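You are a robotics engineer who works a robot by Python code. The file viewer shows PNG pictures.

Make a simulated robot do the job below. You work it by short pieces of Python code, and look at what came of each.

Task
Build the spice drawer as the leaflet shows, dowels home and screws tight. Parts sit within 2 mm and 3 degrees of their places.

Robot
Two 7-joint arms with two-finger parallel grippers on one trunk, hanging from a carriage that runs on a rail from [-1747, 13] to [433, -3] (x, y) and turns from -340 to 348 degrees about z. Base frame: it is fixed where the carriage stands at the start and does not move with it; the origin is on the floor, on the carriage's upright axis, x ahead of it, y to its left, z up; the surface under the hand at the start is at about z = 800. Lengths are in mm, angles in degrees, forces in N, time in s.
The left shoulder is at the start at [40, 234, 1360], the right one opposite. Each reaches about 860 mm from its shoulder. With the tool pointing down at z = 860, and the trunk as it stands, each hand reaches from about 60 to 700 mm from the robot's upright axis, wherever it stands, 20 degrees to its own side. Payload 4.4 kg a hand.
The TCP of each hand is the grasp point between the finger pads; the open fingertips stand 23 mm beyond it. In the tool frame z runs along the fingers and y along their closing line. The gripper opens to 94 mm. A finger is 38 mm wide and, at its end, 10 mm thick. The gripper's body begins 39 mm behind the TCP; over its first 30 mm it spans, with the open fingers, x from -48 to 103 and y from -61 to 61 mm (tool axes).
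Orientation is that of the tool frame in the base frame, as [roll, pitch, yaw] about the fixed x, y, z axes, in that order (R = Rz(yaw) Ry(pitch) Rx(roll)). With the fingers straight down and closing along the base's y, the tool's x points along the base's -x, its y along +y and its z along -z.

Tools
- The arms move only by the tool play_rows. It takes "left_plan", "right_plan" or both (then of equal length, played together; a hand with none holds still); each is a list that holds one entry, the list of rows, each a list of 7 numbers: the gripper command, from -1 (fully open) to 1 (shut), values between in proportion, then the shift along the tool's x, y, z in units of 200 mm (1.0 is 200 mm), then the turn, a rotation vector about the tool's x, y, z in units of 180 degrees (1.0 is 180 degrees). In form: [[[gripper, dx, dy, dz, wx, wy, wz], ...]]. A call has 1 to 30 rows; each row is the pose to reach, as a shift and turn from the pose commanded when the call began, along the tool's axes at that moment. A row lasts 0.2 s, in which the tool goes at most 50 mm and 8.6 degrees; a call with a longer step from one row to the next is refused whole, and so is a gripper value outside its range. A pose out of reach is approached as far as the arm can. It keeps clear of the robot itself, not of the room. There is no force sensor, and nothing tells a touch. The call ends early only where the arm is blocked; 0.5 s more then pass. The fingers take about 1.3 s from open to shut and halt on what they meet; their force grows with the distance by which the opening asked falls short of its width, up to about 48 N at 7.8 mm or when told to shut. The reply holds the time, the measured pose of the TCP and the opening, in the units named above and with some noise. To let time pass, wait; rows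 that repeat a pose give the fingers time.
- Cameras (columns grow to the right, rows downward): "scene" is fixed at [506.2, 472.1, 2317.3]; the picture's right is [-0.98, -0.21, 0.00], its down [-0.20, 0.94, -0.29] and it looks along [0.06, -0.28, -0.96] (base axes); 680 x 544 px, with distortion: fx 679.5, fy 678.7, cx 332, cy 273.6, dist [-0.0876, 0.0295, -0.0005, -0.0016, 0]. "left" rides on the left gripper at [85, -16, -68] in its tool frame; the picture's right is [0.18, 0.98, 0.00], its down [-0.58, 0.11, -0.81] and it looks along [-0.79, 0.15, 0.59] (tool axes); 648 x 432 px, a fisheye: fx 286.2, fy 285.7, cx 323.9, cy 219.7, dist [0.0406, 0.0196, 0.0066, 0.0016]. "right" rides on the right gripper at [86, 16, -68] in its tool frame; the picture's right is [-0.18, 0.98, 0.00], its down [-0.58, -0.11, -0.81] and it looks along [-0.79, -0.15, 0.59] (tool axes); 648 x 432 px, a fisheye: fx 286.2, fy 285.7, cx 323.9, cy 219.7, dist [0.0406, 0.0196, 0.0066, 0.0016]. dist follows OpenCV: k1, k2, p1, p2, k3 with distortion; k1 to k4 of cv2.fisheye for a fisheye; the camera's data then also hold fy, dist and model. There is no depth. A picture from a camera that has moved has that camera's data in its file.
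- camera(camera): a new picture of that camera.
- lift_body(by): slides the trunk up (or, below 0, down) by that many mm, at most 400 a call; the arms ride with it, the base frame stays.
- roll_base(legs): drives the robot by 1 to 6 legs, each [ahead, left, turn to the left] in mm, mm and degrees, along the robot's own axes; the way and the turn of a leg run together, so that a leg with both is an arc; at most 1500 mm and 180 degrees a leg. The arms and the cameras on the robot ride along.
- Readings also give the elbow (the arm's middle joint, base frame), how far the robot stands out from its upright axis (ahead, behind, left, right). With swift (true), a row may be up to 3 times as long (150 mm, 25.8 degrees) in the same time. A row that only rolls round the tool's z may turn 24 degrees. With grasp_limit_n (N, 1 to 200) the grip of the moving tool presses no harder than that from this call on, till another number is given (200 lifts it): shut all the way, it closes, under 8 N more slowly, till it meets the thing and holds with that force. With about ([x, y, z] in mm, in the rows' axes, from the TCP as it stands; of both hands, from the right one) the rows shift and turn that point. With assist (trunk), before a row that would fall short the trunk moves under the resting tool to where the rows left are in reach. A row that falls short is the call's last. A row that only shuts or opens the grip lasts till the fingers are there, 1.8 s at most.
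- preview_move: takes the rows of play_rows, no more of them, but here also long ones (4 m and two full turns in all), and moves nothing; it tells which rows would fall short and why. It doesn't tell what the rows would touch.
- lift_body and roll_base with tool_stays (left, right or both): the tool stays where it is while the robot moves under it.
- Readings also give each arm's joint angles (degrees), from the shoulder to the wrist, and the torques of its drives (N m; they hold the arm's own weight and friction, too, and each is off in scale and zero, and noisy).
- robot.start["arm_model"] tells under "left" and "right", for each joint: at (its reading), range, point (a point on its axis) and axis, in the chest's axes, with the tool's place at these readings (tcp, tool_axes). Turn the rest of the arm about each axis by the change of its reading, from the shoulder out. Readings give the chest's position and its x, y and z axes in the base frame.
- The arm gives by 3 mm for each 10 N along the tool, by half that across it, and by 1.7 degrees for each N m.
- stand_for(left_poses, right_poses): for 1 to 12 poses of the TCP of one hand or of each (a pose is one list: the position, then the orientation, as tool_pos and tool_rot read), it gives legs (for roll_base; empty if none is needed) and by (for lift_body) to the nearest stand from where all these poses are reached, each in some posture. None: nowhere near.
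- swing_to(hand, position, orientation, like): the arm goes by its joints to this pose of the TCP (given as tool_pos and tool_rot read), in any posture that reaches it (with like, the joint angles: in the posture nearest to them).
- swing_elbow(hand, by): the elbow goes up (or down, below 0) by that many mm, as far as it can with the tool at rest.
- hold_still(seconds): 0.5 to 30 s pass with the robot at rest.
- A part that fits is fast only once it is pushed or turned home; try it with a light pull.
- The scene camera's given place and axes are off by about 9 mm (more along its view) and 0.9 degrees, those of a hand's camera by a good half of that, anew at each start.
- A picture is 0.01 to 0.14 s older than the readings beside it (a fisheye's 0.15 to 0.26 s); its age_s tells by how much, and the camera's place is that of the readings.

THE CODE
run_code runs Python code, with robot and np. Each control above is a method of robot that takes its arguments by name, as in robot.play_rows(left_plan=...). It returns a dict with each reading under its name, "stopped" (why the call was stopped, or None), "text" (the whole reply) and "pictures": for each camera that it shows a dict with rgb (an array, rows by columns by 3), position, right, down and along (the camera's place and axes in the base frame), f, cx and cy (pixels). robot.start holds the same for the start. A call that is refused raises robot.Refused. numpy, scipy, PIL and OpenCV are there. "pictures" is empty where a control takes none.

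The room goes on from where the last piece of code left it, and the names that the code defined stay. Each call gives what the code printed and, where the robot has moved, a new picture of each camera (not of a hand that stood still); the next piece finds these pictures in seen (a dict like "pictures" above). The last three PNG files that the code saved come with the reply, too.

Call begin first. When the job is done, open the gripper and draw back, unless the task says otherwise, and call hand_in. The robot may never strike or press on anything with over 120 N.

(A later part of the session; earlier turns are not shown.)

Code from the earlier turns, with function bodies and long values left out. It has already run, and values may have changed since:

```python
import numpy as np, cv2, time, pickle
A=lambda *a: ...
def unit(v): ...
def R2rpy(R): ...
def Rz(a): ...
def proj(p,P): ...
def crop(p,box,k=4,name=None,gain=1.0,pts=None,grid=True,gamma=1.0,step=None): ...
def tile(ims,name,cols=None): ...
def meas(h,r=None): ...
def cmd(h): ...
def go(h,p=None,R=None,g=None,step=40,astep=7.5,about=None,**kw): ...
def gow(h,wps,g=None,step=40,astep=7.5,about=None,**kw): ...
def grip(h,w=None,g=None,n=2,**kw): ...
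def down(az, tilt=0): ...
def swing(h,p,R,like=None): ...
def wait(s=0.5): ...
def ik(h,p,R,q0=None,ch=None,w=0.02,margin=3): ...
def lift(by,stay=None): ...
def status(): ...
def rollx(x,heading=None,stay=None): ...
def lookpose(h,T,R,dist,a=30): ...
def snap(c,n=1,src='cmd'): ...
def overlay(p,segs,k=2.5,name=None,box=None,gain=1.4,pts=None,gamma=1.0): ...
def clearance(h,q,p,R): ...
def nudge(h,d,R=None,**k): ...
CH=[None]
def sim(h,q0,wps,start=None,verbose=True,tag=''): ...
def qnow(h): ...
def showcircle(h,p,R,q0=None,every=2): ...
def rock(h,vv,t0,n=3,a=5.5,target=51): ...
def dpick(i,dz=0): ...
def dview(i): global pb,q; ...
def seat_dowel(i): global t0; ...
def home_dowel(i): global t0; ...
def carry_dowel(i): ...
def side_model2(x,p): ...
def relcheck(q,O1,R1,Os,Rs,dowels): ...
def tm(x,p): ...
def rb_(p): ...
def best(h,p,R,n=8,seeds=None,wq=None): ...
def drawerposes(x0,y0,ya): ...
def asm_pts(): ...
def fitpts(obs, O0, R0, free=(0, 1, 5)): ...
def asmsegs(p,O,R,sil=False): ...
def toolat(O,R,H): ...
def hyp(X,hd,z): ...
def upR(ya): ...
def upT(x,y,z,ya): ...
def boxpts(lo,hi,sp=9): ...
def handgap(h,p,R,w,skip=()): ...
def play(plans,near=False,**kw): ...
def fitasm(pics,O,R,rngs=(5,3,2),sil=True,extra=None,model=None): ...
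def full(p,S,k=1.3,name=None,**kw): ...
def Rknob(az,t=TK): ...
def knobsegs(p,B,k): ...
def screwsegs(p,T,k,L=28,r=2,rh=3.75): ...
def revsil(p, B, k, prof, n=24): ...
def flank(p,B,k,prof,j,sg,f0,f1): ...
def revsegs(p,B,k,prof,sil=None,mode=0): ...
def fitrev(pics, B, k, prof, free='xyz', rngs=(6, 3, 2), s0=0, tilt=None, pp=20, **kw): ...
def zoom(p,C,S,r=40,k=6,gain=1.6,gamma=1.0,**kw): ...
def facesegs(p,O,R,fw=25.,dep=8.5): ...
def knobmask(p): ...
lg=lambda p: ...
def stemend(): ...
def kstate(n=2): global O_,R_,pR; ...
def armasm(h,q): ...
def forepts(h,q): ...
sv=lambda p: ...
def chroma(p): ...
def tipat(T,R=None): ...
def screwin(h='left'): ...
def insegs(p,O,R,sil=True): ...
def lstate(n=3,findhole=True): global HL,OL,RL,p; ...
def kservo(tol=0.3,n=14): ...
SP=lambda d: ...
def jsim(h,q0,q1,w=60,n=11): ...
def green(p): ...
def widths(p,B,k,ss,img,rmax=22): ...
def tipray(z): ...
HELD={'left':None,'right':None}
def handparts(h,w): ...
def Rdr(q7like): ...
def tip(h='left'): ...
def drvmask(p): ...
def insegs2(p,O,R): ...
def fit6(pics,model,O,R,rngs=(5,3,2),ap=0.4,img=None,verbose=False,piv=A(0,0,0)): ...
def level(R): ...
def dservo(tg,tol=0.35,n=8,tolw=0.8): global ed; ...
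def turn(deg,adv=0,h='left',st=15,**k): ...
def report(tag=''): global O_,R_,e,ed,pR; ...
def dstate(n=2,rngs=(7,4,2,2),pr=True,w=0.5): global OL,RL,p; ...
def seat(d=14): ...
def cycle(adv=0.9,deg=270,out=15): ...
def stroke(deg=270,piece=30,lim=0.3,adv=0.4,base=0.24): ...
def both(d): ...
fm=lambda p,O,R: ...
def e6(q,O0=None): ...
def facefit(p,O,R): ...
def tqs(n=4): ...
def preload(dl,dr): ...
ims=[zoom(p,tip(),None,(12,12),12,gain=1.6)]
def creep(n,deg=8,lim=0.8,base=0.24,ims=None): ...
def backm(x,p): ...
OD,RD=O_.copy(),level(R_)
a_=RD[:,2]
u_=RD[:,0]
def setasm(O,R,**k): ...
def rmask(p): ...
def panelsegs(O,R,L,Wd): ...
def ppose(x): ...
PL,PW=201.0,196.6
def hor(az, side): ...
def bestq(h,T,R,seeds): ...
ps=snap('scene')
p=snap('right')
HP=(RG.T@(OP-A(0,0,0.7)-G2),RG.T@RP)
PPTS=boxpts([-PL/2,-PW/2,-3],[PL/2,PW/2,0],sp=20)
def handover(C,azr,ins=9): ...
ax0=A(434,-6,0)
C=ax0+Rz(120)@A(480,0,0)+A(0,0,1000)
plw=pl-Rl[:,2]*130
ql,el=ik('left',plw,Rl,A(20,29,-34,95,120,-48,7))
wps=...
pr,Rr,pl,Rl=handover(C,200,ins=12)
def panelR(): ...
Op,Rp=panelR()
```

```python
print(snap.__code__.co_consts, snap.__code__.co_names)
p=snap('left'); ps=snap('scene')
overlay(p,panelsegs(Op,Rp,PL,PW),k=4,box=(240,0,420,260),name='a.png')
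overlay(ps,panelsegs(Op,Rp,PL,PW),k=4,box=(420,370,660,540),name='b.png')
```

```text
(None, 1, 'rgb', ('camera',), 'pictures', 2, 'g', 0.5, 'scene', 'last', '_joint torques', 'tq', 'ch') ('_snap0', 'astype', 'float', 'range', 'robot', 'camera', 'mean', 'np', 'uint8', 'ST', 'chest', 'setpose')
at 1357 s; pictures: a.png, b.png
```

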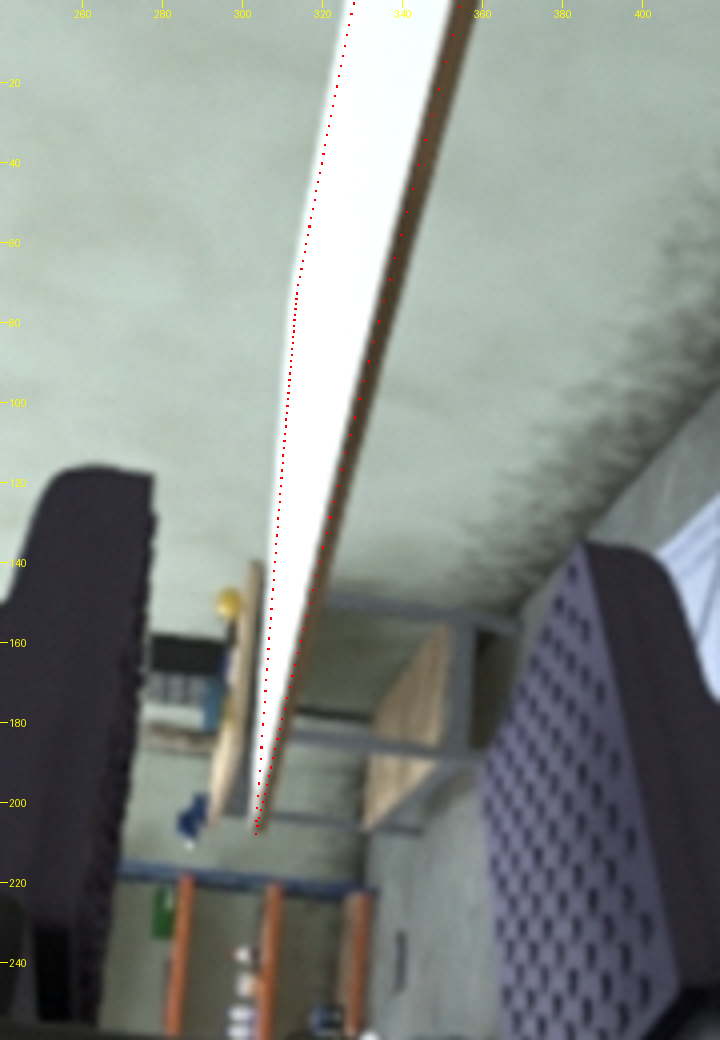

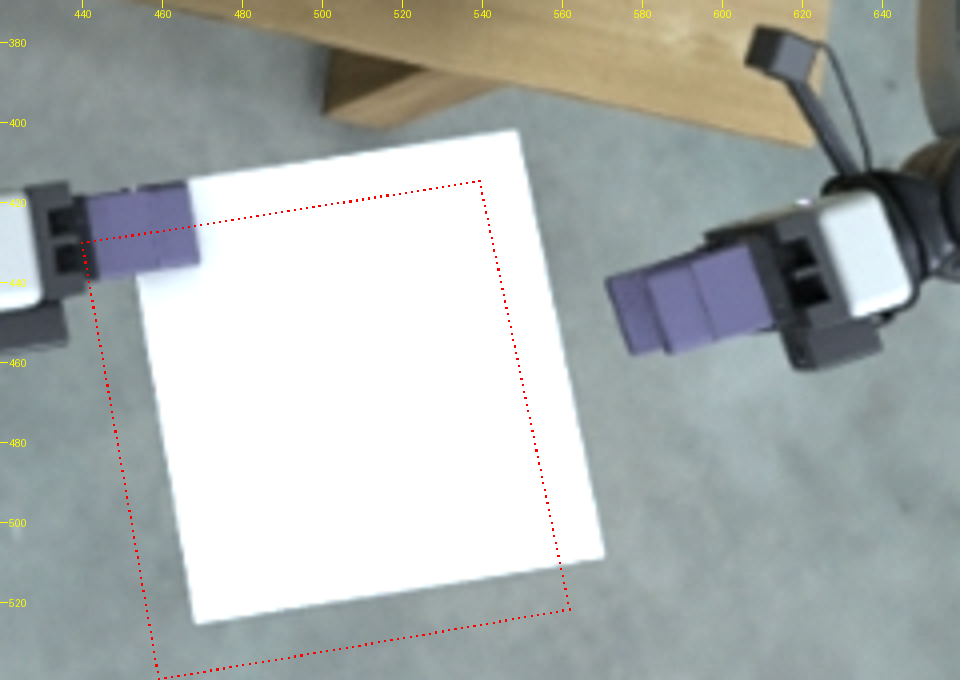

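```python
pl2=Op+Rp[:,1]*(-(PW/2-12)); print(pl2,pl)
pl2[2]=996.4
r=go('left',pl2,Rl,step=12,near=True)
grip('left',w=12)
p=snap('left')
overlay(p,panelsegs(Op,Rp,PL,PW),k=3,box=(200,0,440,300),name='a.png')
status()
```

```text
[113.36 379.85 996.95] [112.9  380.18 998.5 ]
left t=1358.6 pos [113.1 380.3 996. ] err [-0.26  0.45 -0.4 ] rerr [0.13 0.18 0.  ] open 39.9 q [26, 28, -38, 88, 125, -61, 3] 
left t=1359.7 pos [113.1 380.2 995.9] err [-0.26  0.35 -0.5 ] rerr [0.13 0.18 0.  ] open 12.0 q [25, 28, -38, 88, 125, -61, 3] 
left t=1359.7 pos [113.1 380.2 995.9] err [-0.26  0.35 -0.5 ] rerr [0.13 0.18 0.  ] open 12.0 q [25, 28, -38, 88, 125, -61, 3] 
   elbow [-14.1, -24.4, 1005.4] tq [14.89, 4.05, 7.68, 6.99, 0.58, -0.13, 0.22]
right t=1359.7 pos [305.1 365.6 996.3] err [ 0.39  0.26 -2.3 ] rerr [-0.03 -0.22  0.1 ] open 2.4 q [43, 52, -87, 114, 14, 21, 124] 
   elbow [762.8, 440.5, 1114.8] tq [11.08, 1.93, 6.29, 5.72, 0.5, 0.76, -0.34]
robot [434.3, -6.3, 120.3] chest [429.3, -2.4, 1301.3]
at 1360 s; pictures: scene, left, a.png
```

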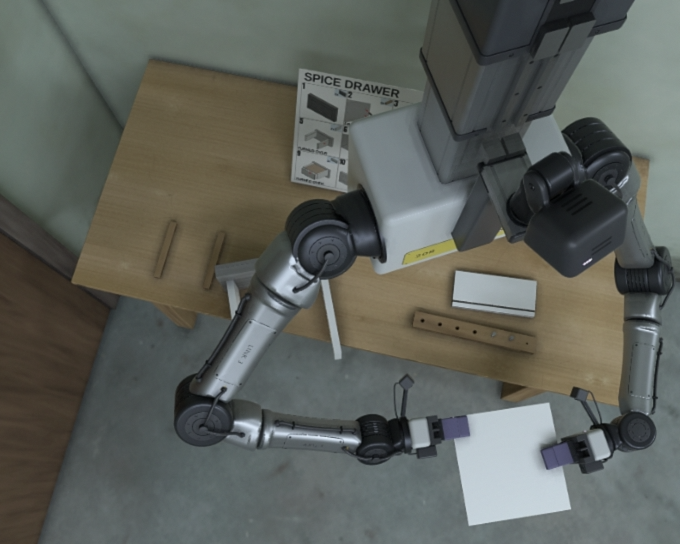

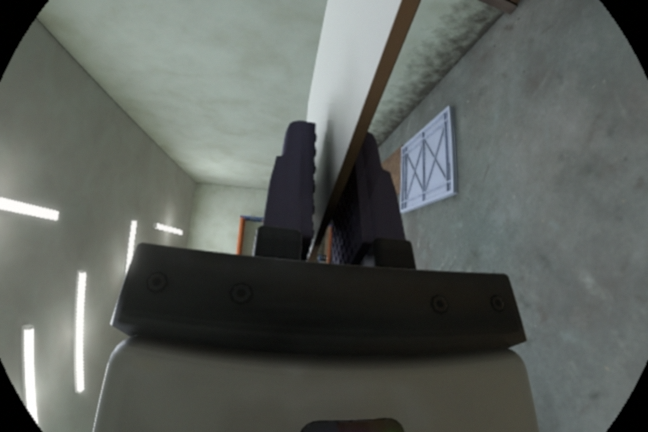

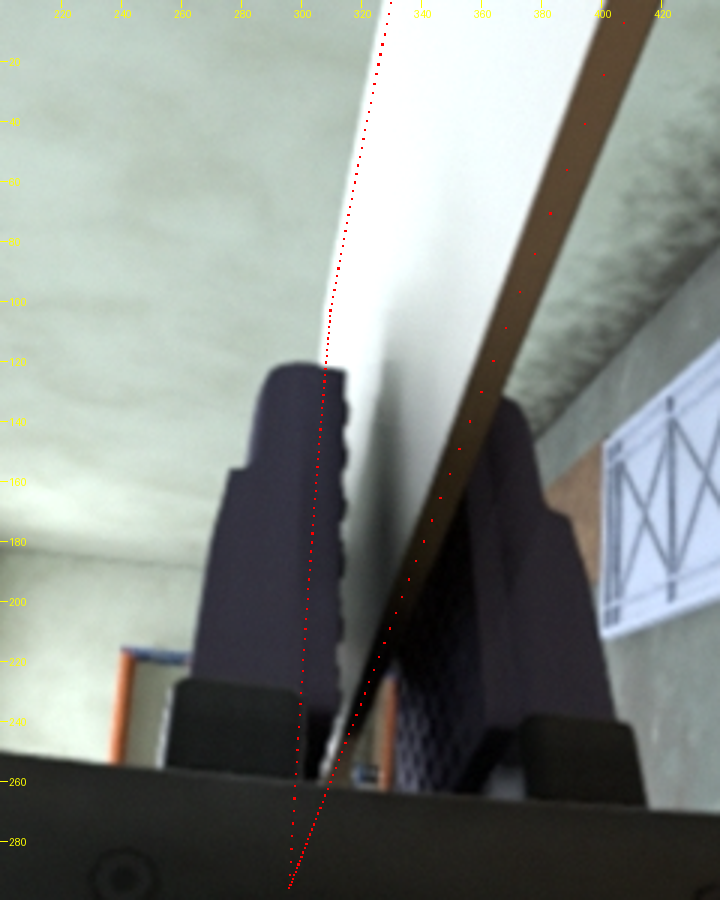

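```python
nudge('left',(0,0,0.7),near=True)
grip('left',g=1,n=4)
Op,Rp=panelR()
pL,RL_=meas('left')
HL=(RL_.T@(Op-pL),RL_.T@Rp); print(HL[0],np.round(HL[1],4))
grip('right',w=30)
HELD['right']=None
HL=(A(HL[0][0],-1.5,HL[0][2]),Rl.T@Rz(R2rpy(Rp)[2]))
HELD['left']=HL[0]+PPTS@HL[1].T
r=go('right',pr-Rr[:,2]*70,Rr,step=20,near=True)
status()
```

```text
left t=1360.2 pos [113.1 380.2 995.9] err [-0.26  0.35 -1.2 ] rerr [0.13 0.18 0.  ] open 12.0 q [25, 28, -38, 88, 125, -61, 3] 
left t=1361.6 pos [113.2 380.1 996.2] err [-0.16  0.25 -0.9 ] rerr [ 0.01 -0.22 -0.1 ] open 2.4 q [25, 28, -37, 88, 126, -61, 3] 
[11.79 -0.38 85.65] [[ 0.99  0.13 -0.  ]
 [-0.   -0.   -1.  ]
 [-0.13  0.99 -0.  ]]
right t=1362.8 pos [305.2 365.6 995.9] err [ 0.49  0.26 -2.7 ] rerr [0.03 0.22 0.1 ] open 30.4 q [43, 52, -86, 114, 14, 22, 123] 
right t=1364.1 pos [372.3 389.  997.3] err [ 1.81 -0.28 -1.3 ] rerr [0.03 0.22 0.1 ] open 30.4 q [43, 62, -88, 115, 13, 31, 124] 
left t=1364.1 pos [113.1 380.1 995.8] err [-0.26  0.25 -1.3 ] rerr [-0.14  0.27 -0.1 ] open 2.4 q [25, 28, -38, 88, 125, -61, 3] 
   elbow [-16.9, -25.5, 1004.5] tq [15.12, 3.77, 8.17, 7.66, 0.86, -0.07, 0.29]
right t=1364.1 pos [372.3 389.  997.3] err [ 1.81 -0.28 -1.3 ] rerr [0.03 0.22 0.1 ] open 30.4 q [43, 62, -88, 115, 13, 31, 124] 
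   elbow [810.7, 427.4, 1153.3] tq [10.79, 4.41, 4.91, 5.16, 0.64, 0.49, -0.15]
robot [434.3, -6.3, 120.3] chest [429.2, -2.4, 1301.3]
at 1364 s; pictures: scene, right, left
```

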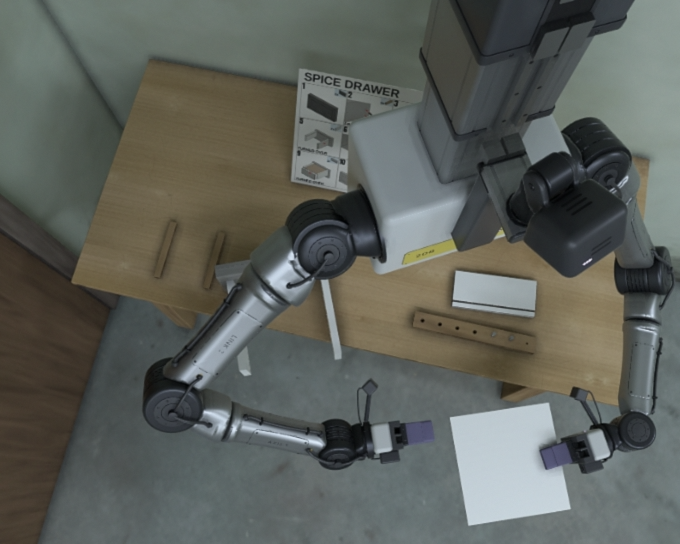

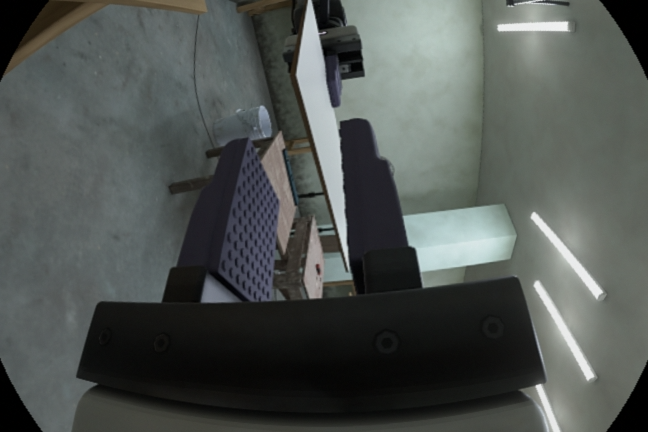

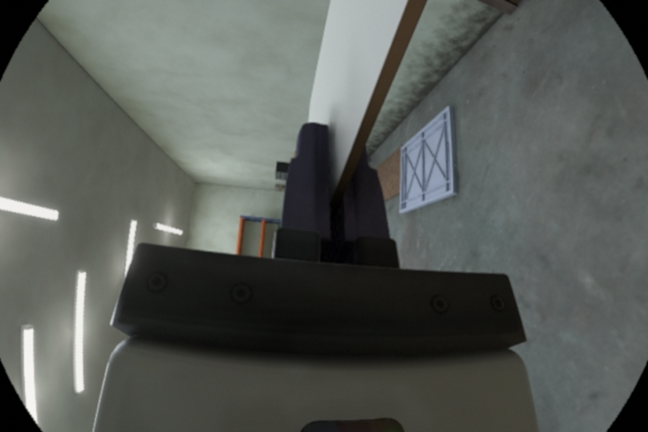

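```python
def D(u,v,w): return OD+u_*u+A(0,0,v)+a_*w
hyp(433,40,1270)
for T,R in [(D(0,-5,180),down(293,45)),(A(740,110,1050),down(293,30)),(D(0,50,-13),down(293,0)),(D(0,50,-13),down(203,0)),(D(0,50,-13),down(23,0))]:
    print(np.round(T),np.round(R[:,2],2),np.round(R[:,0],2))
    b=best('right',T,R,n=10)
    print(b)
CH[0]=None
```

```text
[663. 277. 858.] [-0.28  0.65 -0.71] [ 0.28 -0.65 -0.71]
(np.float64(50.391913232049205), array([ 36.72,  24.4 , -81.99, 110.19,  31.36, -46.9 ,  11.79]), (np.float64(20.391913232049205), 'cam', 'table'))
[ 740.  110. 1050.] [-0.2   0.46 -0.87] [ 0.34 -0.8  -0.5 ]
None
[738.  99. 913.] [ 0.  0. -1.] [ 0.39 -0.92  0.  ]
(np.float64(92.13545645349615), array([ 50.69,  38.47, -87.43, 131.86,  52.39, -93.64,  18.44]), (np.float64(105.99348590245881), 'upper', 'leaflet'))
[738.  99. 913.] [ 0.  0. -1.] [-0.92 -0.39  0.  ]
(np.float64(92.1498593506314), array([ 60.56,  38.06, -98.31, 131.85,  55.02, -86.62, 113.61]), (np.float64(133.71645849827308), 'upper', 'leaflet'))
[738.  99. 913.] [ 0.  0. -1.] [0.92 0.39 0.  ]
(np.float64(92.14914404331816), array([  41.16,   37.44,  -76.89,  131.85,   49.19, -100.25,  -77.  ]), (np.float64(81.33280516860484), 'upper', 'leaflet'))
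at 1364 s; pictures: none, as the robot has not moved
```

```python
def rot120(P,R,dz=0): return ax0+Rz(80)@(P-ax0)+A(0,0,dz),Rz(80)@R
hyp(433,40,1300)
Tsafe,Rsafe=A(800,170,1030),down(293,40)
showcircle('right',Tsafe,Rsafe,A(37,30,-82,120,31,-50,12)) 
hyp(433,40,1270)
showcircle('right',D(0,-5,180),down(293,45),A(37,24,-82,110,31,-47,12))
CH[0]=None
T=D(0,0,400);T[2]=985
wl=[rot120(T,hor(301,-1))]
sim('left',qnow('left'),wl)
```

```text
[110, 35, -145, 130, 16, -16, 72] [ 979. -114. 1383.] 203 cam/table mg 2
   [106, 39, -140, 130, 31, -18, 55] [ 985. -134. 1361.] 203 cam/table mg 7
   [100, 43, -132, 130, 44, -22, 38] [ 990. -157. 1330.] 181 elbow/wall mg 14
   [91, 48, -120, 130, 53, -29, 25] [ 990. -184. 1289.] 154 elbow/wall mg 14
   [79, 51, -105, 130, 59, -37, 15] [ 983. -207. 1242.] 131 elbow/wall mg 14
   [65, 52, -89, 130, 61, -45, 8] [ 970. -224. 1194.] 114 elbow/wall mg 14
   [51, 51, -73, 130, 62, -54, 2] [ 949. -234. 1145.] 104 elbow/wall mg 14
   [38, 47, -57, 130, 61, -63, -4] [ 920. -237. 1094.] 82 upper/leaflet mg 14
   [26, 40, -42, 130, 60, -74, -11] [ 878. -230. 1041.] 40 elbow/leaflet mg 14
   [18, 30, -29, 130, 57, -86, -18] [ 823. -209.  991.] -12 elbow/leaflet mg 14
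   [12, 17, -18, 130, 51, -99, -27] [ 759. -170.  953.] -31 elbow/leaflet mg 14
   [8, 4, -9, 130, 44, -110, -38] [ 694. -119.  935.] 5 elbow/leaflet mg 5
   [87, 2, -144, 110, -16, -34, 114] [ 897.   87. 1225.] 20 cam/table mg 3
   [81, 9, -136, 110, -6, -32, 96] [ 918.   50. 1191.] 20 cam/table mg 11
   [75, 14, -128, 110, 4, -32, 77] [ 929.   15. 1155.] 20 cam/table mg 19
   [67, 19, -119, 110, 13, -33, 60] [ 930.  -21. 1117.] 20 cam/table mg 28
   [58, 23, -108, 110, 21, -37, 43] [ 920.  -55. 1075.] 20 cam/table mg 34
   [48, 25, -96, 110, 27, -41, 27] [ 898.  -88. 1032.] 20 cam/table mg 34
   [37, 24, -82, 110, 31, -47, 12] [ 862. -116.  989.] 20 cam/table mg 34
   [25, 22, -68, 110, 33, -54, -2] [ 812. -138.  950.] 10 elbow/leaflet mg 34
   [14, 16, -55, 110, 33, -61, -15] [ 748. -149.  919.] -29 elbow/leaflet mg 34
   [5, 7, -42, 110, 30, -68, -29] [ 674. -145.  899.] -36 elbow/leaflet mg 30
   [-3, -3, -31, 110, 26, -75, -43] [ 596. -126.  896.] -20 elbow/leaflet mg 20
   [-9, -16, -20, 110, 20, -81, -57] [523. -91. 912.] 18 elbow/leaflet mg 7
 left [-19. 219. 985.] q [14, 47, -27, 87, 139, -84, -8] elb [ -67. -142. 1050.] clr 115 body/table e 0 mg 25
at 1364 s; pictures: none, as the robot has not moved
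```

```python
r=gow('left',wl,step=25,astep=5)
Ts,Rs=rot120(Tsafe,Rsafe)
qs,e=ik('right',Ts,Rs,A(91,48,-120,130,53,-29,25)); print(Ts,qs,e)
jsim('right',qnow('right'),qs,w=30,n=7)
pL,RL_=cmd('left'); W=pL+HELD['left']@RL_.T
print(np.round([W.min(0),W.max(0)]))
```

```text
left t=1366.3 pos [-19.1 221.7 985.4] err [0.12 2.24 0.4 ] rerr [-0.17  0.15 -0.  ] open 2.4 q [14, 47, -27, 87, 140, -83, -8] 
[ 324.23  385.   1030.  ] [  90.33   48.86 -120.12  130.93   52.06  -29.66   25.64] 0.0007502537214724248
[371. 391. 999.] wr [523. 447. 998.] elb [ 811.  431. 1152.] 216 cam table (141.3, 'cam', 'sideB')
[ 342.  395. 1011.] wr [ 496.  443. 1024.] elb [ 791.  450. 1163.] 212 cam table (154.9, 'cam', 'sideB')
[ 320.  395. 1020.] wr [ 472.  438. 1051.] elb [ 772.  468. 1179.] 209 cam table (169.7, 'cam', 'sideB')
[ 306.  392. 1025.] wr [ 454.  432. 1078.] elb [ 753.  484. 1200.] 210 cam table (183.0, 'cam', 'sideB')
[ 302.  389. 1028.] wr [ 440.  425. 1104.] elb [ 735.  497. 1225.] 218 cam table (191.4, 'cam', 'sideB')
[ 308.  386. 1029.] wr [ 431.  417. 1130.] elb [ 719.  507. 1255.] 235 cam table (194.0, 'cam', 'sideB')
[ 324.  385. 1030.] wr [ 426.  408. 1154.] elb [ 705.  514. 1287.] 264 cam table (198.5, 'cam', 'sideB')
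[[-54. 119. 983.]
 [184. 360. 986.]]
at 1366 s; pictures: scene, left
```

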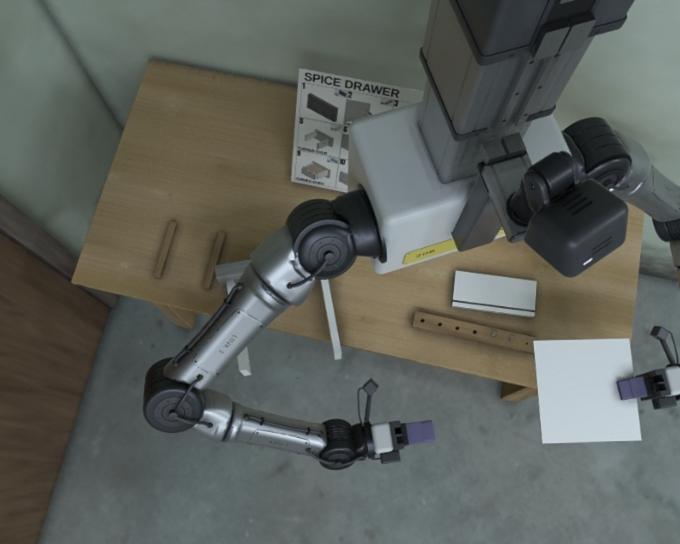

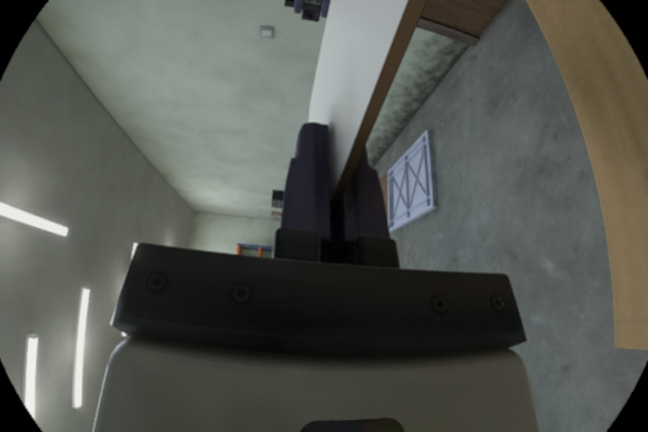

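```python
r=swing('right',Ts,Rs,like=list(qs))
status()
r=rollx(433,heading=40)
status()
```

```text
right t=1368.9 pos [ 325.7  384.  1030.8] err [ 1.47 -1.    0.8 ] rerr [ 0.3   0.07 -0.26] open 30.4 q [90, 49, -121, 131, 51, -29, 27] 
left t=1368.9 pos [-18.9 221.9 985.1] err [0.32 2.44 0.1 ] rerr [-0.11  0.28  0.  ] open 2.4 q [14, 47, -27, 87, 139, -84, -8] 
   elbow [-65.0, -142.0, 1054.7] tq [11.28, 11.84, 8.73, 6.13, 0.98, -0.36, 0.25]
right t=1368.9 pos [ 325.7  384.  1030.8] err [ 1.47 -1.    0.8 ] rerr [ 0.3   0.07 -0.26] open 30.4 q [90, 49, -121, 131, 51, -29, 27] 
   elbow [707.4, 511.5, 1291.0] tq [12.85, -2.46, 5.66, 1.95, -0.04, 0.22, -0.18]
robot [434.3, -6.3, 120.3] chest [429.7, -4.3, 1304.9]
robot [430.6, -2.7, 40.0] chest [429.8, -4.4, 1304.9] None
left t=1372.7 pos [573.8 477.  985.2] err [0. 0. 0.] rerr [0. 0. 0.] open 2.4 q [14, 47, -27, 87, 139, -84, -8] 
   elbow [209.3, 463.7, 1052.7] tq [10.89, 11.58, 8.88, 6.09, 1.01, -0.29, 0.28]
right t=1372.7 pos [ 794.8  165.4 1030.5] err [0. 0. 0.] rerr [0. 0. 0.] open 30.4 q [90, 49, -121, 131, 51, -29, 27] 
   elbow [984.8, -186.4, 1288.4] tq [13.64, -3.21, 6.08, 1.44, 0.2, 0.26, -0.23]
robot [430.6, -2.7, 40.0] chest [429.8, -4.4, 1304.9]
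at 1373 s; pictures: scene, right, left
```

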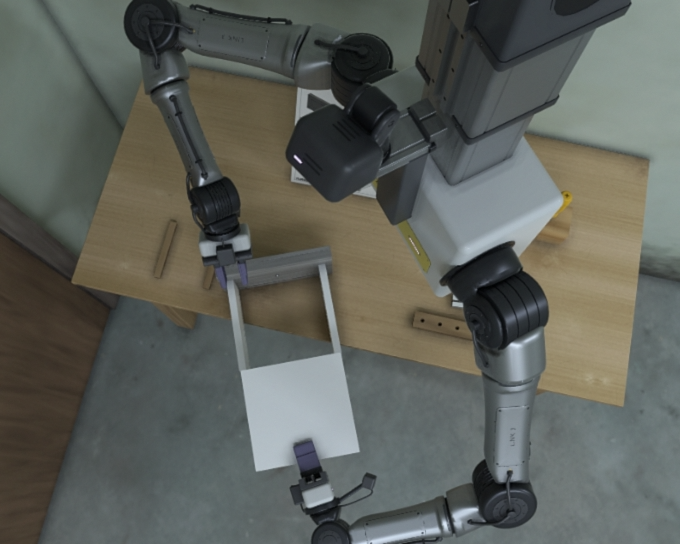

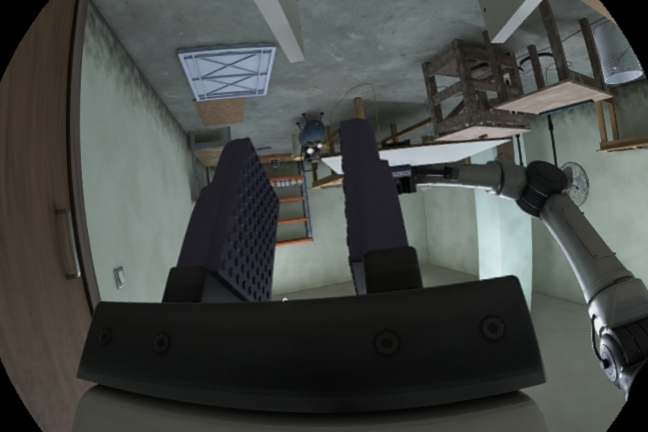

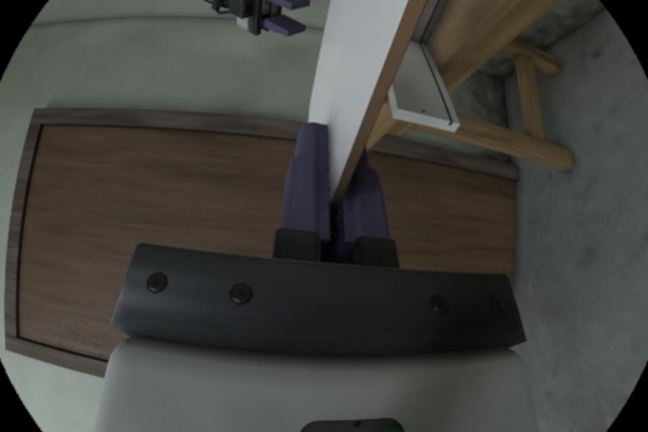

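```python
r=lift(-40)
def Rpan(): return Rz(np.degrees(np.arctan2(a_[1],a_[0]))+90+0)  # local y = -a_ (insertion direction)
print(np.round(Rpan(),2), np.round(cmd('left')[1]@HL[1],2))
def panpose(wlead,du=0,dv=0,Rp=None):
    Rp=Rpan() if Rp is None else Rp
    O=D(du,-50.3+1.5+dv,wlead)-Rp[:,1]*PW/2
    return O,Rp
T,R=toolat(*panpose(222),HL); print(T,R2rpy(R))
wl=[(T+A(0,0,100),R),(T,R)]
sim('left',qnow('left'),wl)
r=gow('left',wl,step=25)
status()
```

```text
chest [429.9, -3.2, 1267.2] None
[[-0.92  0.39  0.  ]
 [-0.39 -0.92  0.  ]
 [ 0.    0.    1.  ]] [[-0.92  0.39  0.  ]
 [-0.39 -0.92 -0.  ]
 [ 0.   -0.01  1.  ]]
[574.87 485.78 812.41] [ -90.      0.   -149.35]
 left [575. 486. 912.] q [16, 44, -29, 79, 138, -87, -13] elb [ 227.  458. 1005.] clr 234 elbow/table e 0 mg 26
 left [575. 486. 812.] q [19, 35, -33, 56, 133, -95, -27] elb [280. 439. 977.] clr 202 elbow/table e 0 mg 20
left t=1375.4 pos [574.7 484.7 812.6] err [-0.17 -1.08  0.19] rerr [0.17 0.1  0.15] open 2.4 q [19, 34, -32, 56, 131, -96, -26] 
left t=1375.4 pos [574.7 484.7 812.6] err [-0.17 -1.08  0.19] rerr [0.17 0.1  0.15] open 2.4 q [19, 34, -32, 56, 131, -96, -26] 
   elbow [280.9, 436.8, 973.7] tq [11.51, 9.82, 6.56, 5.7, 0.74, -0.59, 0.28]
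right t=1375.4 pos [795.4 166.  989.9] err [-0.1 -0.2 -0.2] rerr [-0.15  0.1   0.13] open 30.4 q [90, 49, -121, 130, 50, -29, 27] 
   elbow [985.3, -184.2, 1249.7] tq [13.68, -3.48, 5.86, 1.36, 0.12, 0.3, -0.3]
robot [430.6, -2.7, 40.0] chest [429.9, -3.4, 1267.2]
at 1375 s; pictures: scene, right, left
```

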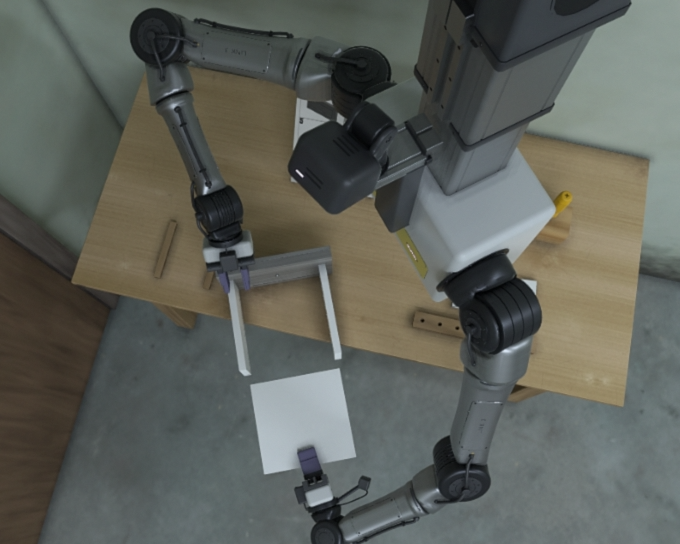

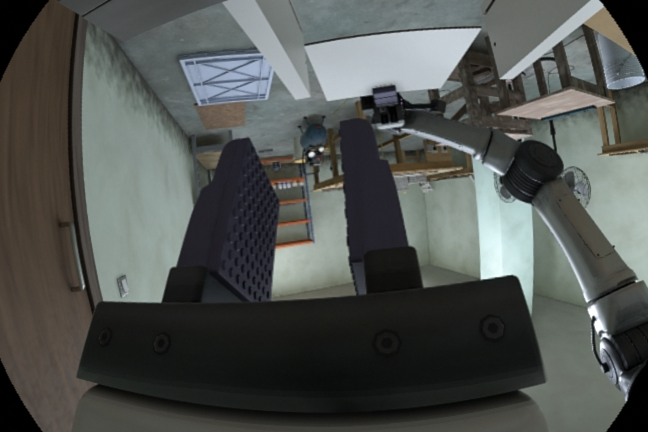

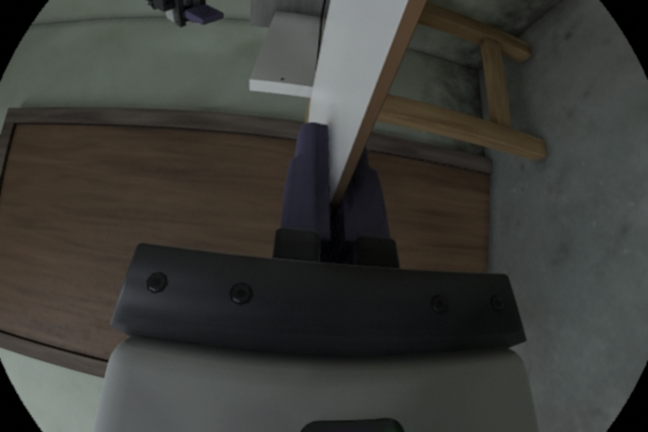

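```python
grip('right',w=6)
T=D(0,-50,205)
Rv=down(293,10); Pv=lookpose('right',T,Rv,185,30); print(Pv)
sim('right',qnow('right'),[(Pv+A(0,0,40),Rv),(Pv,Rv)])
print(handgap('right',Pv,Rv,6)[:3])
r=gow('right',[(Pv+A(0,0,40),Rv),(Pv,Rv)],near=True)
wait(0.5)
p1=snap('right',n=2)
def panelL():
    p,R=cmd('left'); return p+R@HL[0],R@HL[1]
full(p1,panelsegs(*panelL(),PL,PW)+asmsegs(p1,OD,RD),k=2,name='a.png')
```

```text
right t=1376.5 pos [795.1 166.1 989.8] err [-0.4 -0.1 -0.3] rerr [-0.12  0.03  0.06] open 7.0 q [90, 49, -121, 130, 50, -29, 27] 
[660.64 279.23 901.77]
 right [661. 279. 942.] q [88, 6, -116, 112, 71, -58, 39] elb [ 907.   73. 1239.] clr 167 cam/table e 0 mg 15
 right [661. 279. 902.] q [84, 5, -119, 108, 67, -56, 39] elb [ 901.   75. 1211.] clr 130 body/table e 0 mg 28
[(57.3, 'palm', 'sideB'), (58.7, 'palm', 'sideA'), (69.4, 'cam', 'sideB')]
right t=1378.4 pos [659.9 279.3 900.9] err [-0.74  0.07 -0.87] rerr [-0.05 -0.13 -0.12] open 7.0 q [84, 6, -119, 108, 67, -57, 39]
at 1379 s; pictures: scene, right, a.png
```

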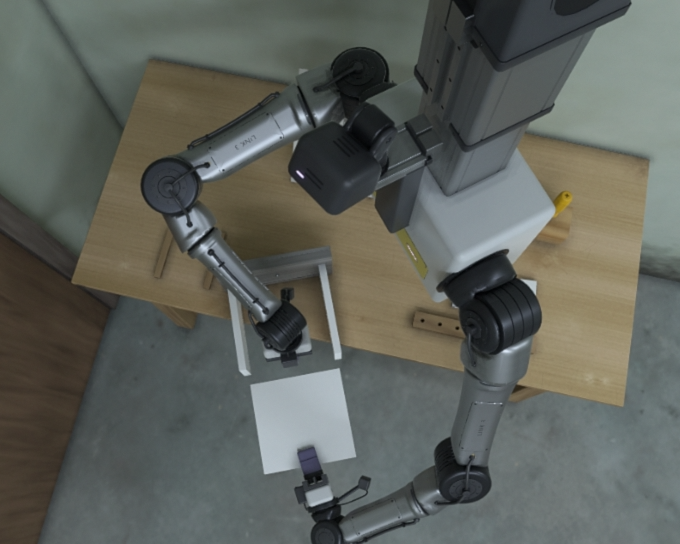

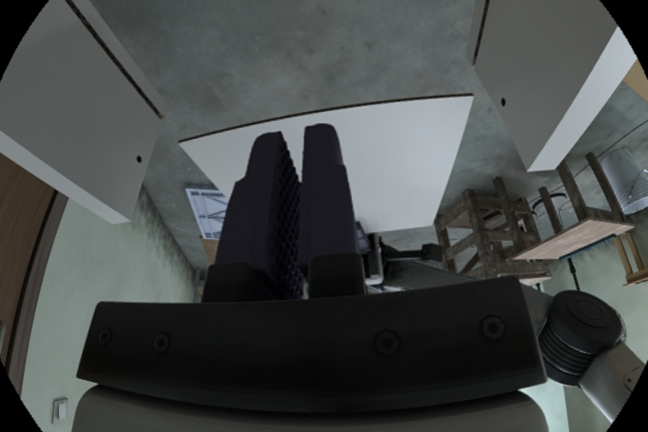

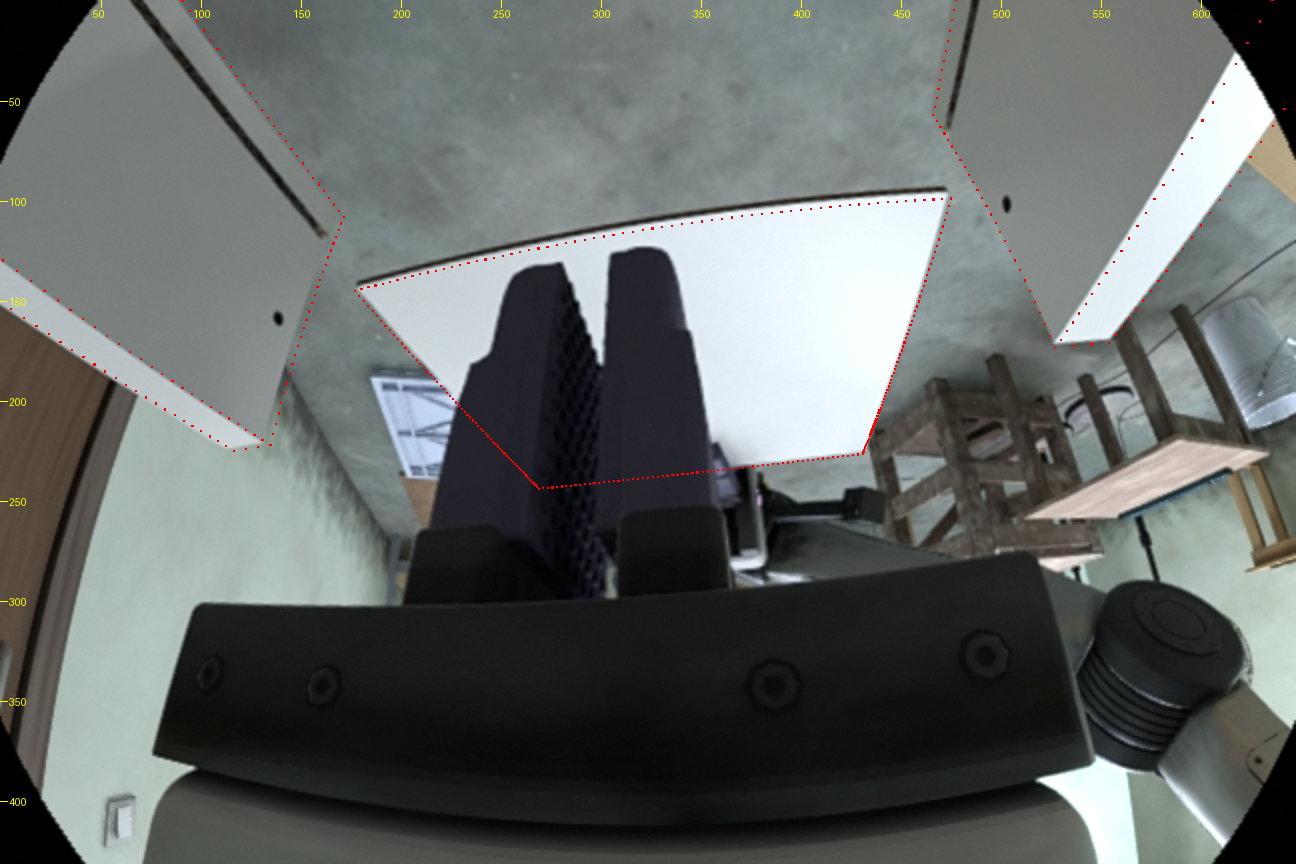

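```python
Rv2=down(293,48); Pv2=D(-10,0,190)
print(handgap('right',Pv2,Rv2,6)[:4])
w2=[(D(-10,35,190),down(293,35)),(Pv2,Rv2)]
sim('right',qnow('right'),w2)
r=gow('right',w2,near=True,step=20)
wait(0.5)
p2=snap('right',n=3)
full(p2,[],k=2,name='a.png')
cA=proj(p2,D(-95,-50,205)); cB=proj(p2,D(95,-50,205)); print(cA,cB)
ims=[crop(p2,(int(c[0])-45,int(c[1])-35,int(c[0])+45,int(c[1])+35),k=8,gain=1.6) for c in (np.ravel(cA),np.ravel(cB))]
tile(ims,'b.png')
```

```text
[(17.5, 'cam', 'table'), (24.0, 'palm', 'sideA'), (30.5, 'wrist', 'front'), (37.7, 'wrist', 'sideA')]
 right [668. 290. 898.] q [73, 17, -114, 113, 38, -43, 45] elb [ 931.    1. 1149.] clr 81 cam/table e 0 mg 29
 right [668. 290. 863.] q [61, 22, -109, 109, 19, -32, 46] elb [ 921.  -50. 1082.] clr 19 cam/table e 0 mg 33
right t=1380.6 pos [668.  289.2 862.6] err [-0.37 -0.78 -0.11] rerr [0.13 0.2  0.45] open 7.0 q [62, 22, -110, 109, 18, -32, 47] 
Traceback (most recent call last):
  File "code252", line 8, in <module>
    full(p2,[],k=2,name='a.png')
    ~~~~^^^^^^^^^^^^^^^^^^^^^^^^
ValueError: need at least one array to concatenate
at 1381 s; pictures: scene, right
```

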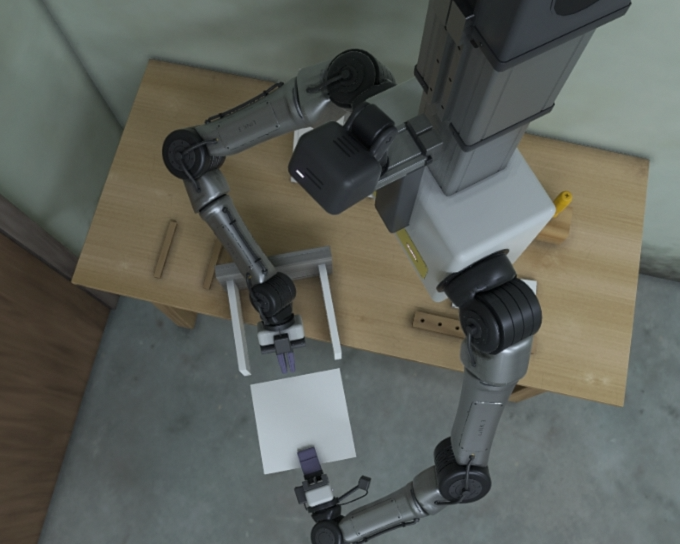

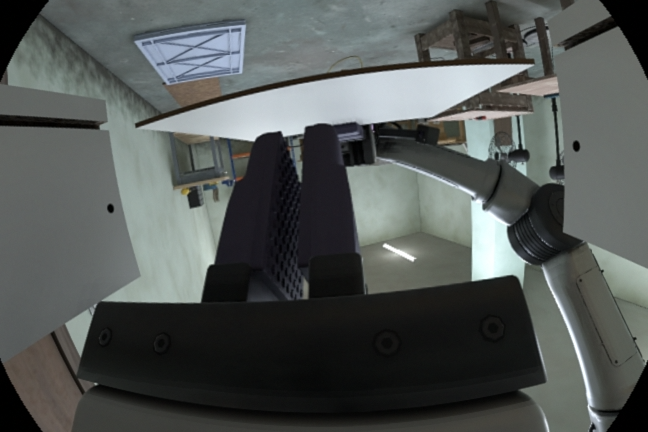

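```python
from scipy.optimize import least_squares
from scipy.ndimage import map_coordinates, gaussian_filter
from scipy.spatial.transform import Rotation as Rot
import cv2
def rvm(v): return Rot.from_rotvec(np.radians(v)).as_matrix()
def gray(p):
    if '_g' not in p: p['_g']=p['rgb'].astype(float).mean(2)
    return p['_g']
def P2(p,P): return np.asarray(proj(p,P)).reshape(-1,2)
def sample(p,P0,P1,sp=3):
    uv=P2(p,np.linspace(P0,P1,60)); 
    ok=(uv[:,0]>3)&(uv[:,0]<644)&(uv[:,1]>3)&(uv[:,1]<428)
    L=np.r_[0,np.cumsum(np.linalg.norm(np.diff(uv,axis=0),axis=1)*(ok[1:]&ok[:-1]))]
    if L[-1]<8: return np.zeros(0)
    return np.interp(np.arange(3,L[-1]-3,sp),L,np.linspace(0,1,60))
def findedges(p,P0,P1,br,rng,mask=None,minc=6,sp=3,img=None):
    t=sample(p,P0,P1,sp)
    if len(t)==0: return None
    P=P0+np.outer(t,P1-P0); d=unit(P1-P0)
    uv=P2(p,P); tg=P2(p,P+d*0.3)-uv; tg/=np.linalg.norm(tg,axis=1)[:,None]
    n=np.c_[-tg[:,1],tg[:,0]]
    if br is not None:
        sg=np.sign(((P2(p,P+A(br)*0.3)-uv)*n).sum(1)); n=n*sg[:,None]
    s=np.arange(-rng-1,rng+1.01,0.25); g=gray(p) if img is None else img(p)
    prof=0
    for k in (-1,0,1):
        X=uv[:,None,:]+n[:,None,:]*s[None,:,None]+tg[:,None,:]*k
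        prof=prof+map_coordinates(g,[X[...,1],X[...,0]],order=3,mode='nearest')/3
    gr=(prof[:,4:]-prof[:,:-4]); s2=s[2:-2]
    if br is None: gr=np.abs(gr)
    i=gr.argmax(1); ii=np.clip(i,1,len(s2)-2); r=np.arange(len(t))
    a,b,c=gr[r,ii-1],gr[r,ii],gr[r,ii+1]
    off=s2[ii]+0.25*np.clip(0.5*(a-c)/(a-2*b+c-1e-9),-1,1)
    ok=(i==ii)&(b>minc)&(np.hypot(uv[:,0]-324,uv[:,1]-220)<335)&(uv[:,0]>3)&(uv[:,0]<644)&(uv[:,1]>3)&(uv[:,1]<428)
    if mask is not None: ok&=~mask(uv)
    if ok.sum()<2: return None
    return t[ok],(uv+n*off[:,None])[ok],n[ok]
def bundle(pics,model,x0,sig,rngs=(6,3,1.5,1.5),mask=None,verbose=False,img=None):
    x=A(x0).astype(float).copy(); x0=x.copy(); sig=A(sig)
    for rg in rngs:
        ob=[]
        for j,p in enumerate(pics):
            for k,s in enumerate(model(x,j)):
                o=findedges(p,s[0],s[1],s[2],rg,mask=(mask[j] if isinstance(mask,list) else mask),img=img)
                if o is not None: ob.append((j,k,o))
        def res(x,split=False):
            M=[model(x,j) for j in range(len(pics))]; out=[]
            for j in range(len(pics)):
                L=[(k,o) for jj,k,o in ob if jj==j]
                if not L: continue
                PP=np.vstack([M[j][k][0]+np.outer(o[0],M[j][k][1]-M[j][k][0]) for k,o in L])
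                rr=((P2(pics[j],PP)-np.vstack([o[1] for k,o in L]))*np.vstack([o[2] for k,o in L])).sum(1)
                out+=np.split(rr,np.cumsum([len(o[0]) for k,o in L])[:-1]) if split else [rr]
            return out if split else np.r_[np.concatenate(out),0.3*(x-x0)/sig]
        x=least_squares(res,x,loss='soft_l1' if rg>2 else 'cauchy',f_scale=0.3,x_scale=np.minimum(sig,1)).x
    rs=res(x,True); al=np.concatenate(rs)
    if verbose:
        for (j,k,o),r in zip(ob,rs): print(j,model(x,j)[k][3] if len(model(x,j)[k])>3 else k,len(r),round(np.median(r),2),round(np.std(r),2),end=' | ')
        print()
    return x,np.median(np.abs(al)),len(al)
def fmask(uv): return ((uv[:,0]>200)&(uv[:,0]<368)&(uv[:,1]>118))|(uv[:,1]>270)
GV=-50.3; GH=1.65; UI=95.1
def dsegs(w0=60,spread=(0,0)):
    S=[]
    for s,nm in((-1,'A'),(1,'B')):
        e=spread[0 if s<0 else 1]
        U=lambda u,w:s*(u+e*w/200.3)
        S+=[(A(U(UI,w0),GV+GH,w0),A(U(UI,198),GV+GH,198),A(0,1,0),nm+'gt'),(A(U(UI,w0),GV-GH,w0),A(U(UI,198),GV-GH,198),A(0,-1,0),nm+'gb'),
            (A(U(UI,200),-46,200.3),A(U(UI,200),21,200.3),None,nm+'end'),(A(U(UI,w0),-62.95,w0),A(U(UI,198),-62.95,198),None,nm+'bot'),
            (A(U(UI,w0),22.25,w0),A(U(UI,198),22.25,198),A(s,0,0),nm+'ti'),(A(U(UI+14.8,w0),22.25,w0),A(U(UI+14.8,198),22.25,198),A(-s,0,0),nm+'to'),(A(U(UI+1,200),22.25,200.3),A(U(UI+14,200),22.25,200.3),A(0,0,-1),nm+'te')]
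    return S
def psegs(L=None,W=None,th=3.0):
    a=(L or PL)/2; b=(W or PW)/2
    return [(A(-a,b,0),A(a,b,0),A(0,-1,0),'pt'),(A(-a,b,-th),A(a,b,-th),A(0,0,-1),'pb'),(A(-a,-b,0),A(-a,b,0),A(1,0,0),'pl'),(A(a,-b,0),A(a,b,0),A(-1,0,0),'pr'),(A(-a,-b,0),A(a,-b,0),A(0,1,0),'pe')]
def place(S,O,R): return [(O+R@s[0],O+R@s[1],None if s[2] is None else R@s[2],s[3]) for s in S]
print(np.round(RD,2))
def corners(Od,Rd,Op,Rp):
    return [Rd.T@(Op+Rp@A(s*PL/2,PW/2,-1.5)-Od)-A(0,GV,200.3) for s in(1,-1)]
def mk(pics,Od,Rd,Op,Rp):
    piv=Od+Rd@A(0,-50,200)
    def un(x):
        Rd2=rvm(x[3:6])@Rd; Od2=piv+x[:3]+rvm(x[3:6])@(Od-piv)
        Rp2=rvm(x[9:12])@Rp; Op2=piv+x[6:9]+rvm(x[9:12])@(Op-piv)
        return Od2,Rd2,Op2,Rp2
    def model(x,j):
        Od2,Rd2,Op2,Rp2=un(x)
        S=place(dsegs(spread=x[12:14]),Od2,Rd2)+place(psegs(PL+x[14]),Op2,Rp2)
        if j>0:
            c=x[15+6*(j-1):15+6*j]; Q=rvm(c[3:]); C=A(pics[j]['position'])
            S=[(C+c[:3]+Q@(s[0]-C),C+c[:3]+Q@(s[1]-C),s[2],s[3]) for s in S]
        return S
    sig=[3]*3+[1]*3+[3]*3+[1]*3+[0.7,0.7,0.5]+([1]*3+[0.3]*3)*(len(pics)-1)
    return model,un,sig
pics=[p1,p2]
model,un,sig=mk(pics,OD,RD,*panelL())
x,e,n=bundle(pics,model,np.zeros(len(sig)),sig,mask=fmask,verbose=True,rngs=(7,4,2,1.5,1.5))
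print(np.round(x,2),e,n); print(np.round(corners(*un(x)),2)); print(np.round(un(x)[1].T@un(x)[3],4))
ims=[]
for j,p in enumerate(pics):
    for s in(-1,1):
        c=P2(p,D(s*95,-50,208))[0]
        ims.append(overlay(p,[s_[:2] for s_ in model(x,j)],k=7,box=(int(c[0])-45,max(0,int(c[1])-35),int(c[0])+45,max(0,int(c[1])-35)+70),gain=1.6))
tile(ims,'a.png',cols=2)
```

```text
[[-0.92  0.   -0.39]
 [-0.39  0.    0.92]
 [ 0.    1.    0.  ]]
0 Agt 48 -0.19 0.1 | 0 Agb 45 -0.21 0.11 | 0 Aend 25 0.03 0.11 | 0 Abot 30 -0.08 0.07 | 0 Ati 48 0.2 0.07 | 0 Ato 40 0.15 0.09 | 0 Ate 4 -0.04 0.08 | 0 Bgt 20 -0.05 0.06 | 0 Bgb 18 -0.27 0.07 | 0 Bend 26 0.07 0.05 | 0 Bbot 8 0.04 0.06 | 0 Bti 49 0.06 0.05 | 0 Bto 38 0.75 0.04 | 0 Bte 6 0.24 0.13 | 0 pt 69 0.3 0.11 | 0 pb 74 0.27 0.11 | 0 pl 11 -0.03 0.09 | 0 pr 44 -0.03 0.1 | 0 pe 20 0.02 0.17 | 1 Agt 29 -0.14 0.09 | 1 Agb 30 -1.13 0.14 | 1 Aend 46 -0.02 0.07 | 1 Abot 28 0.02 0.07 | 1 Bgt 14 -0.1 0.05 | 1 Bgb 14 -1.36 0.14 | 1 Bend 48 -0.03 0.35 | 1 Bbot 4 -0.24 0.13 | 1 Bti 7 -0.26 0.66 | 1 pt 134 0.23 0.09 | 1 pb 126 0.34 0.2 | 1 pl 21 0.0 0.22 | 1 pr 37 0.19 0.23 | 1 pe 21 -0.06 0.14 | 
[ 1.94 -0.92 -0.02  0.15 -0.09 -0.22  0.26  0.65 -3.11  0.47  0.14  0.32 -0.47  0.39  1.02  0.42  1.01 -0.29 -0.15 -0.07 -0.19] 0.1860358012636012 1182
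[[101.66  -2.79  22.85]
 [-99.34  -3.1   24.75]]
[[ 1.   -0.01 -0.  ]
 [ 0.   -0.01  1.  ]
 [-0.01 -1.   -0.01]]
at 1381 s; pictures: a.png
```

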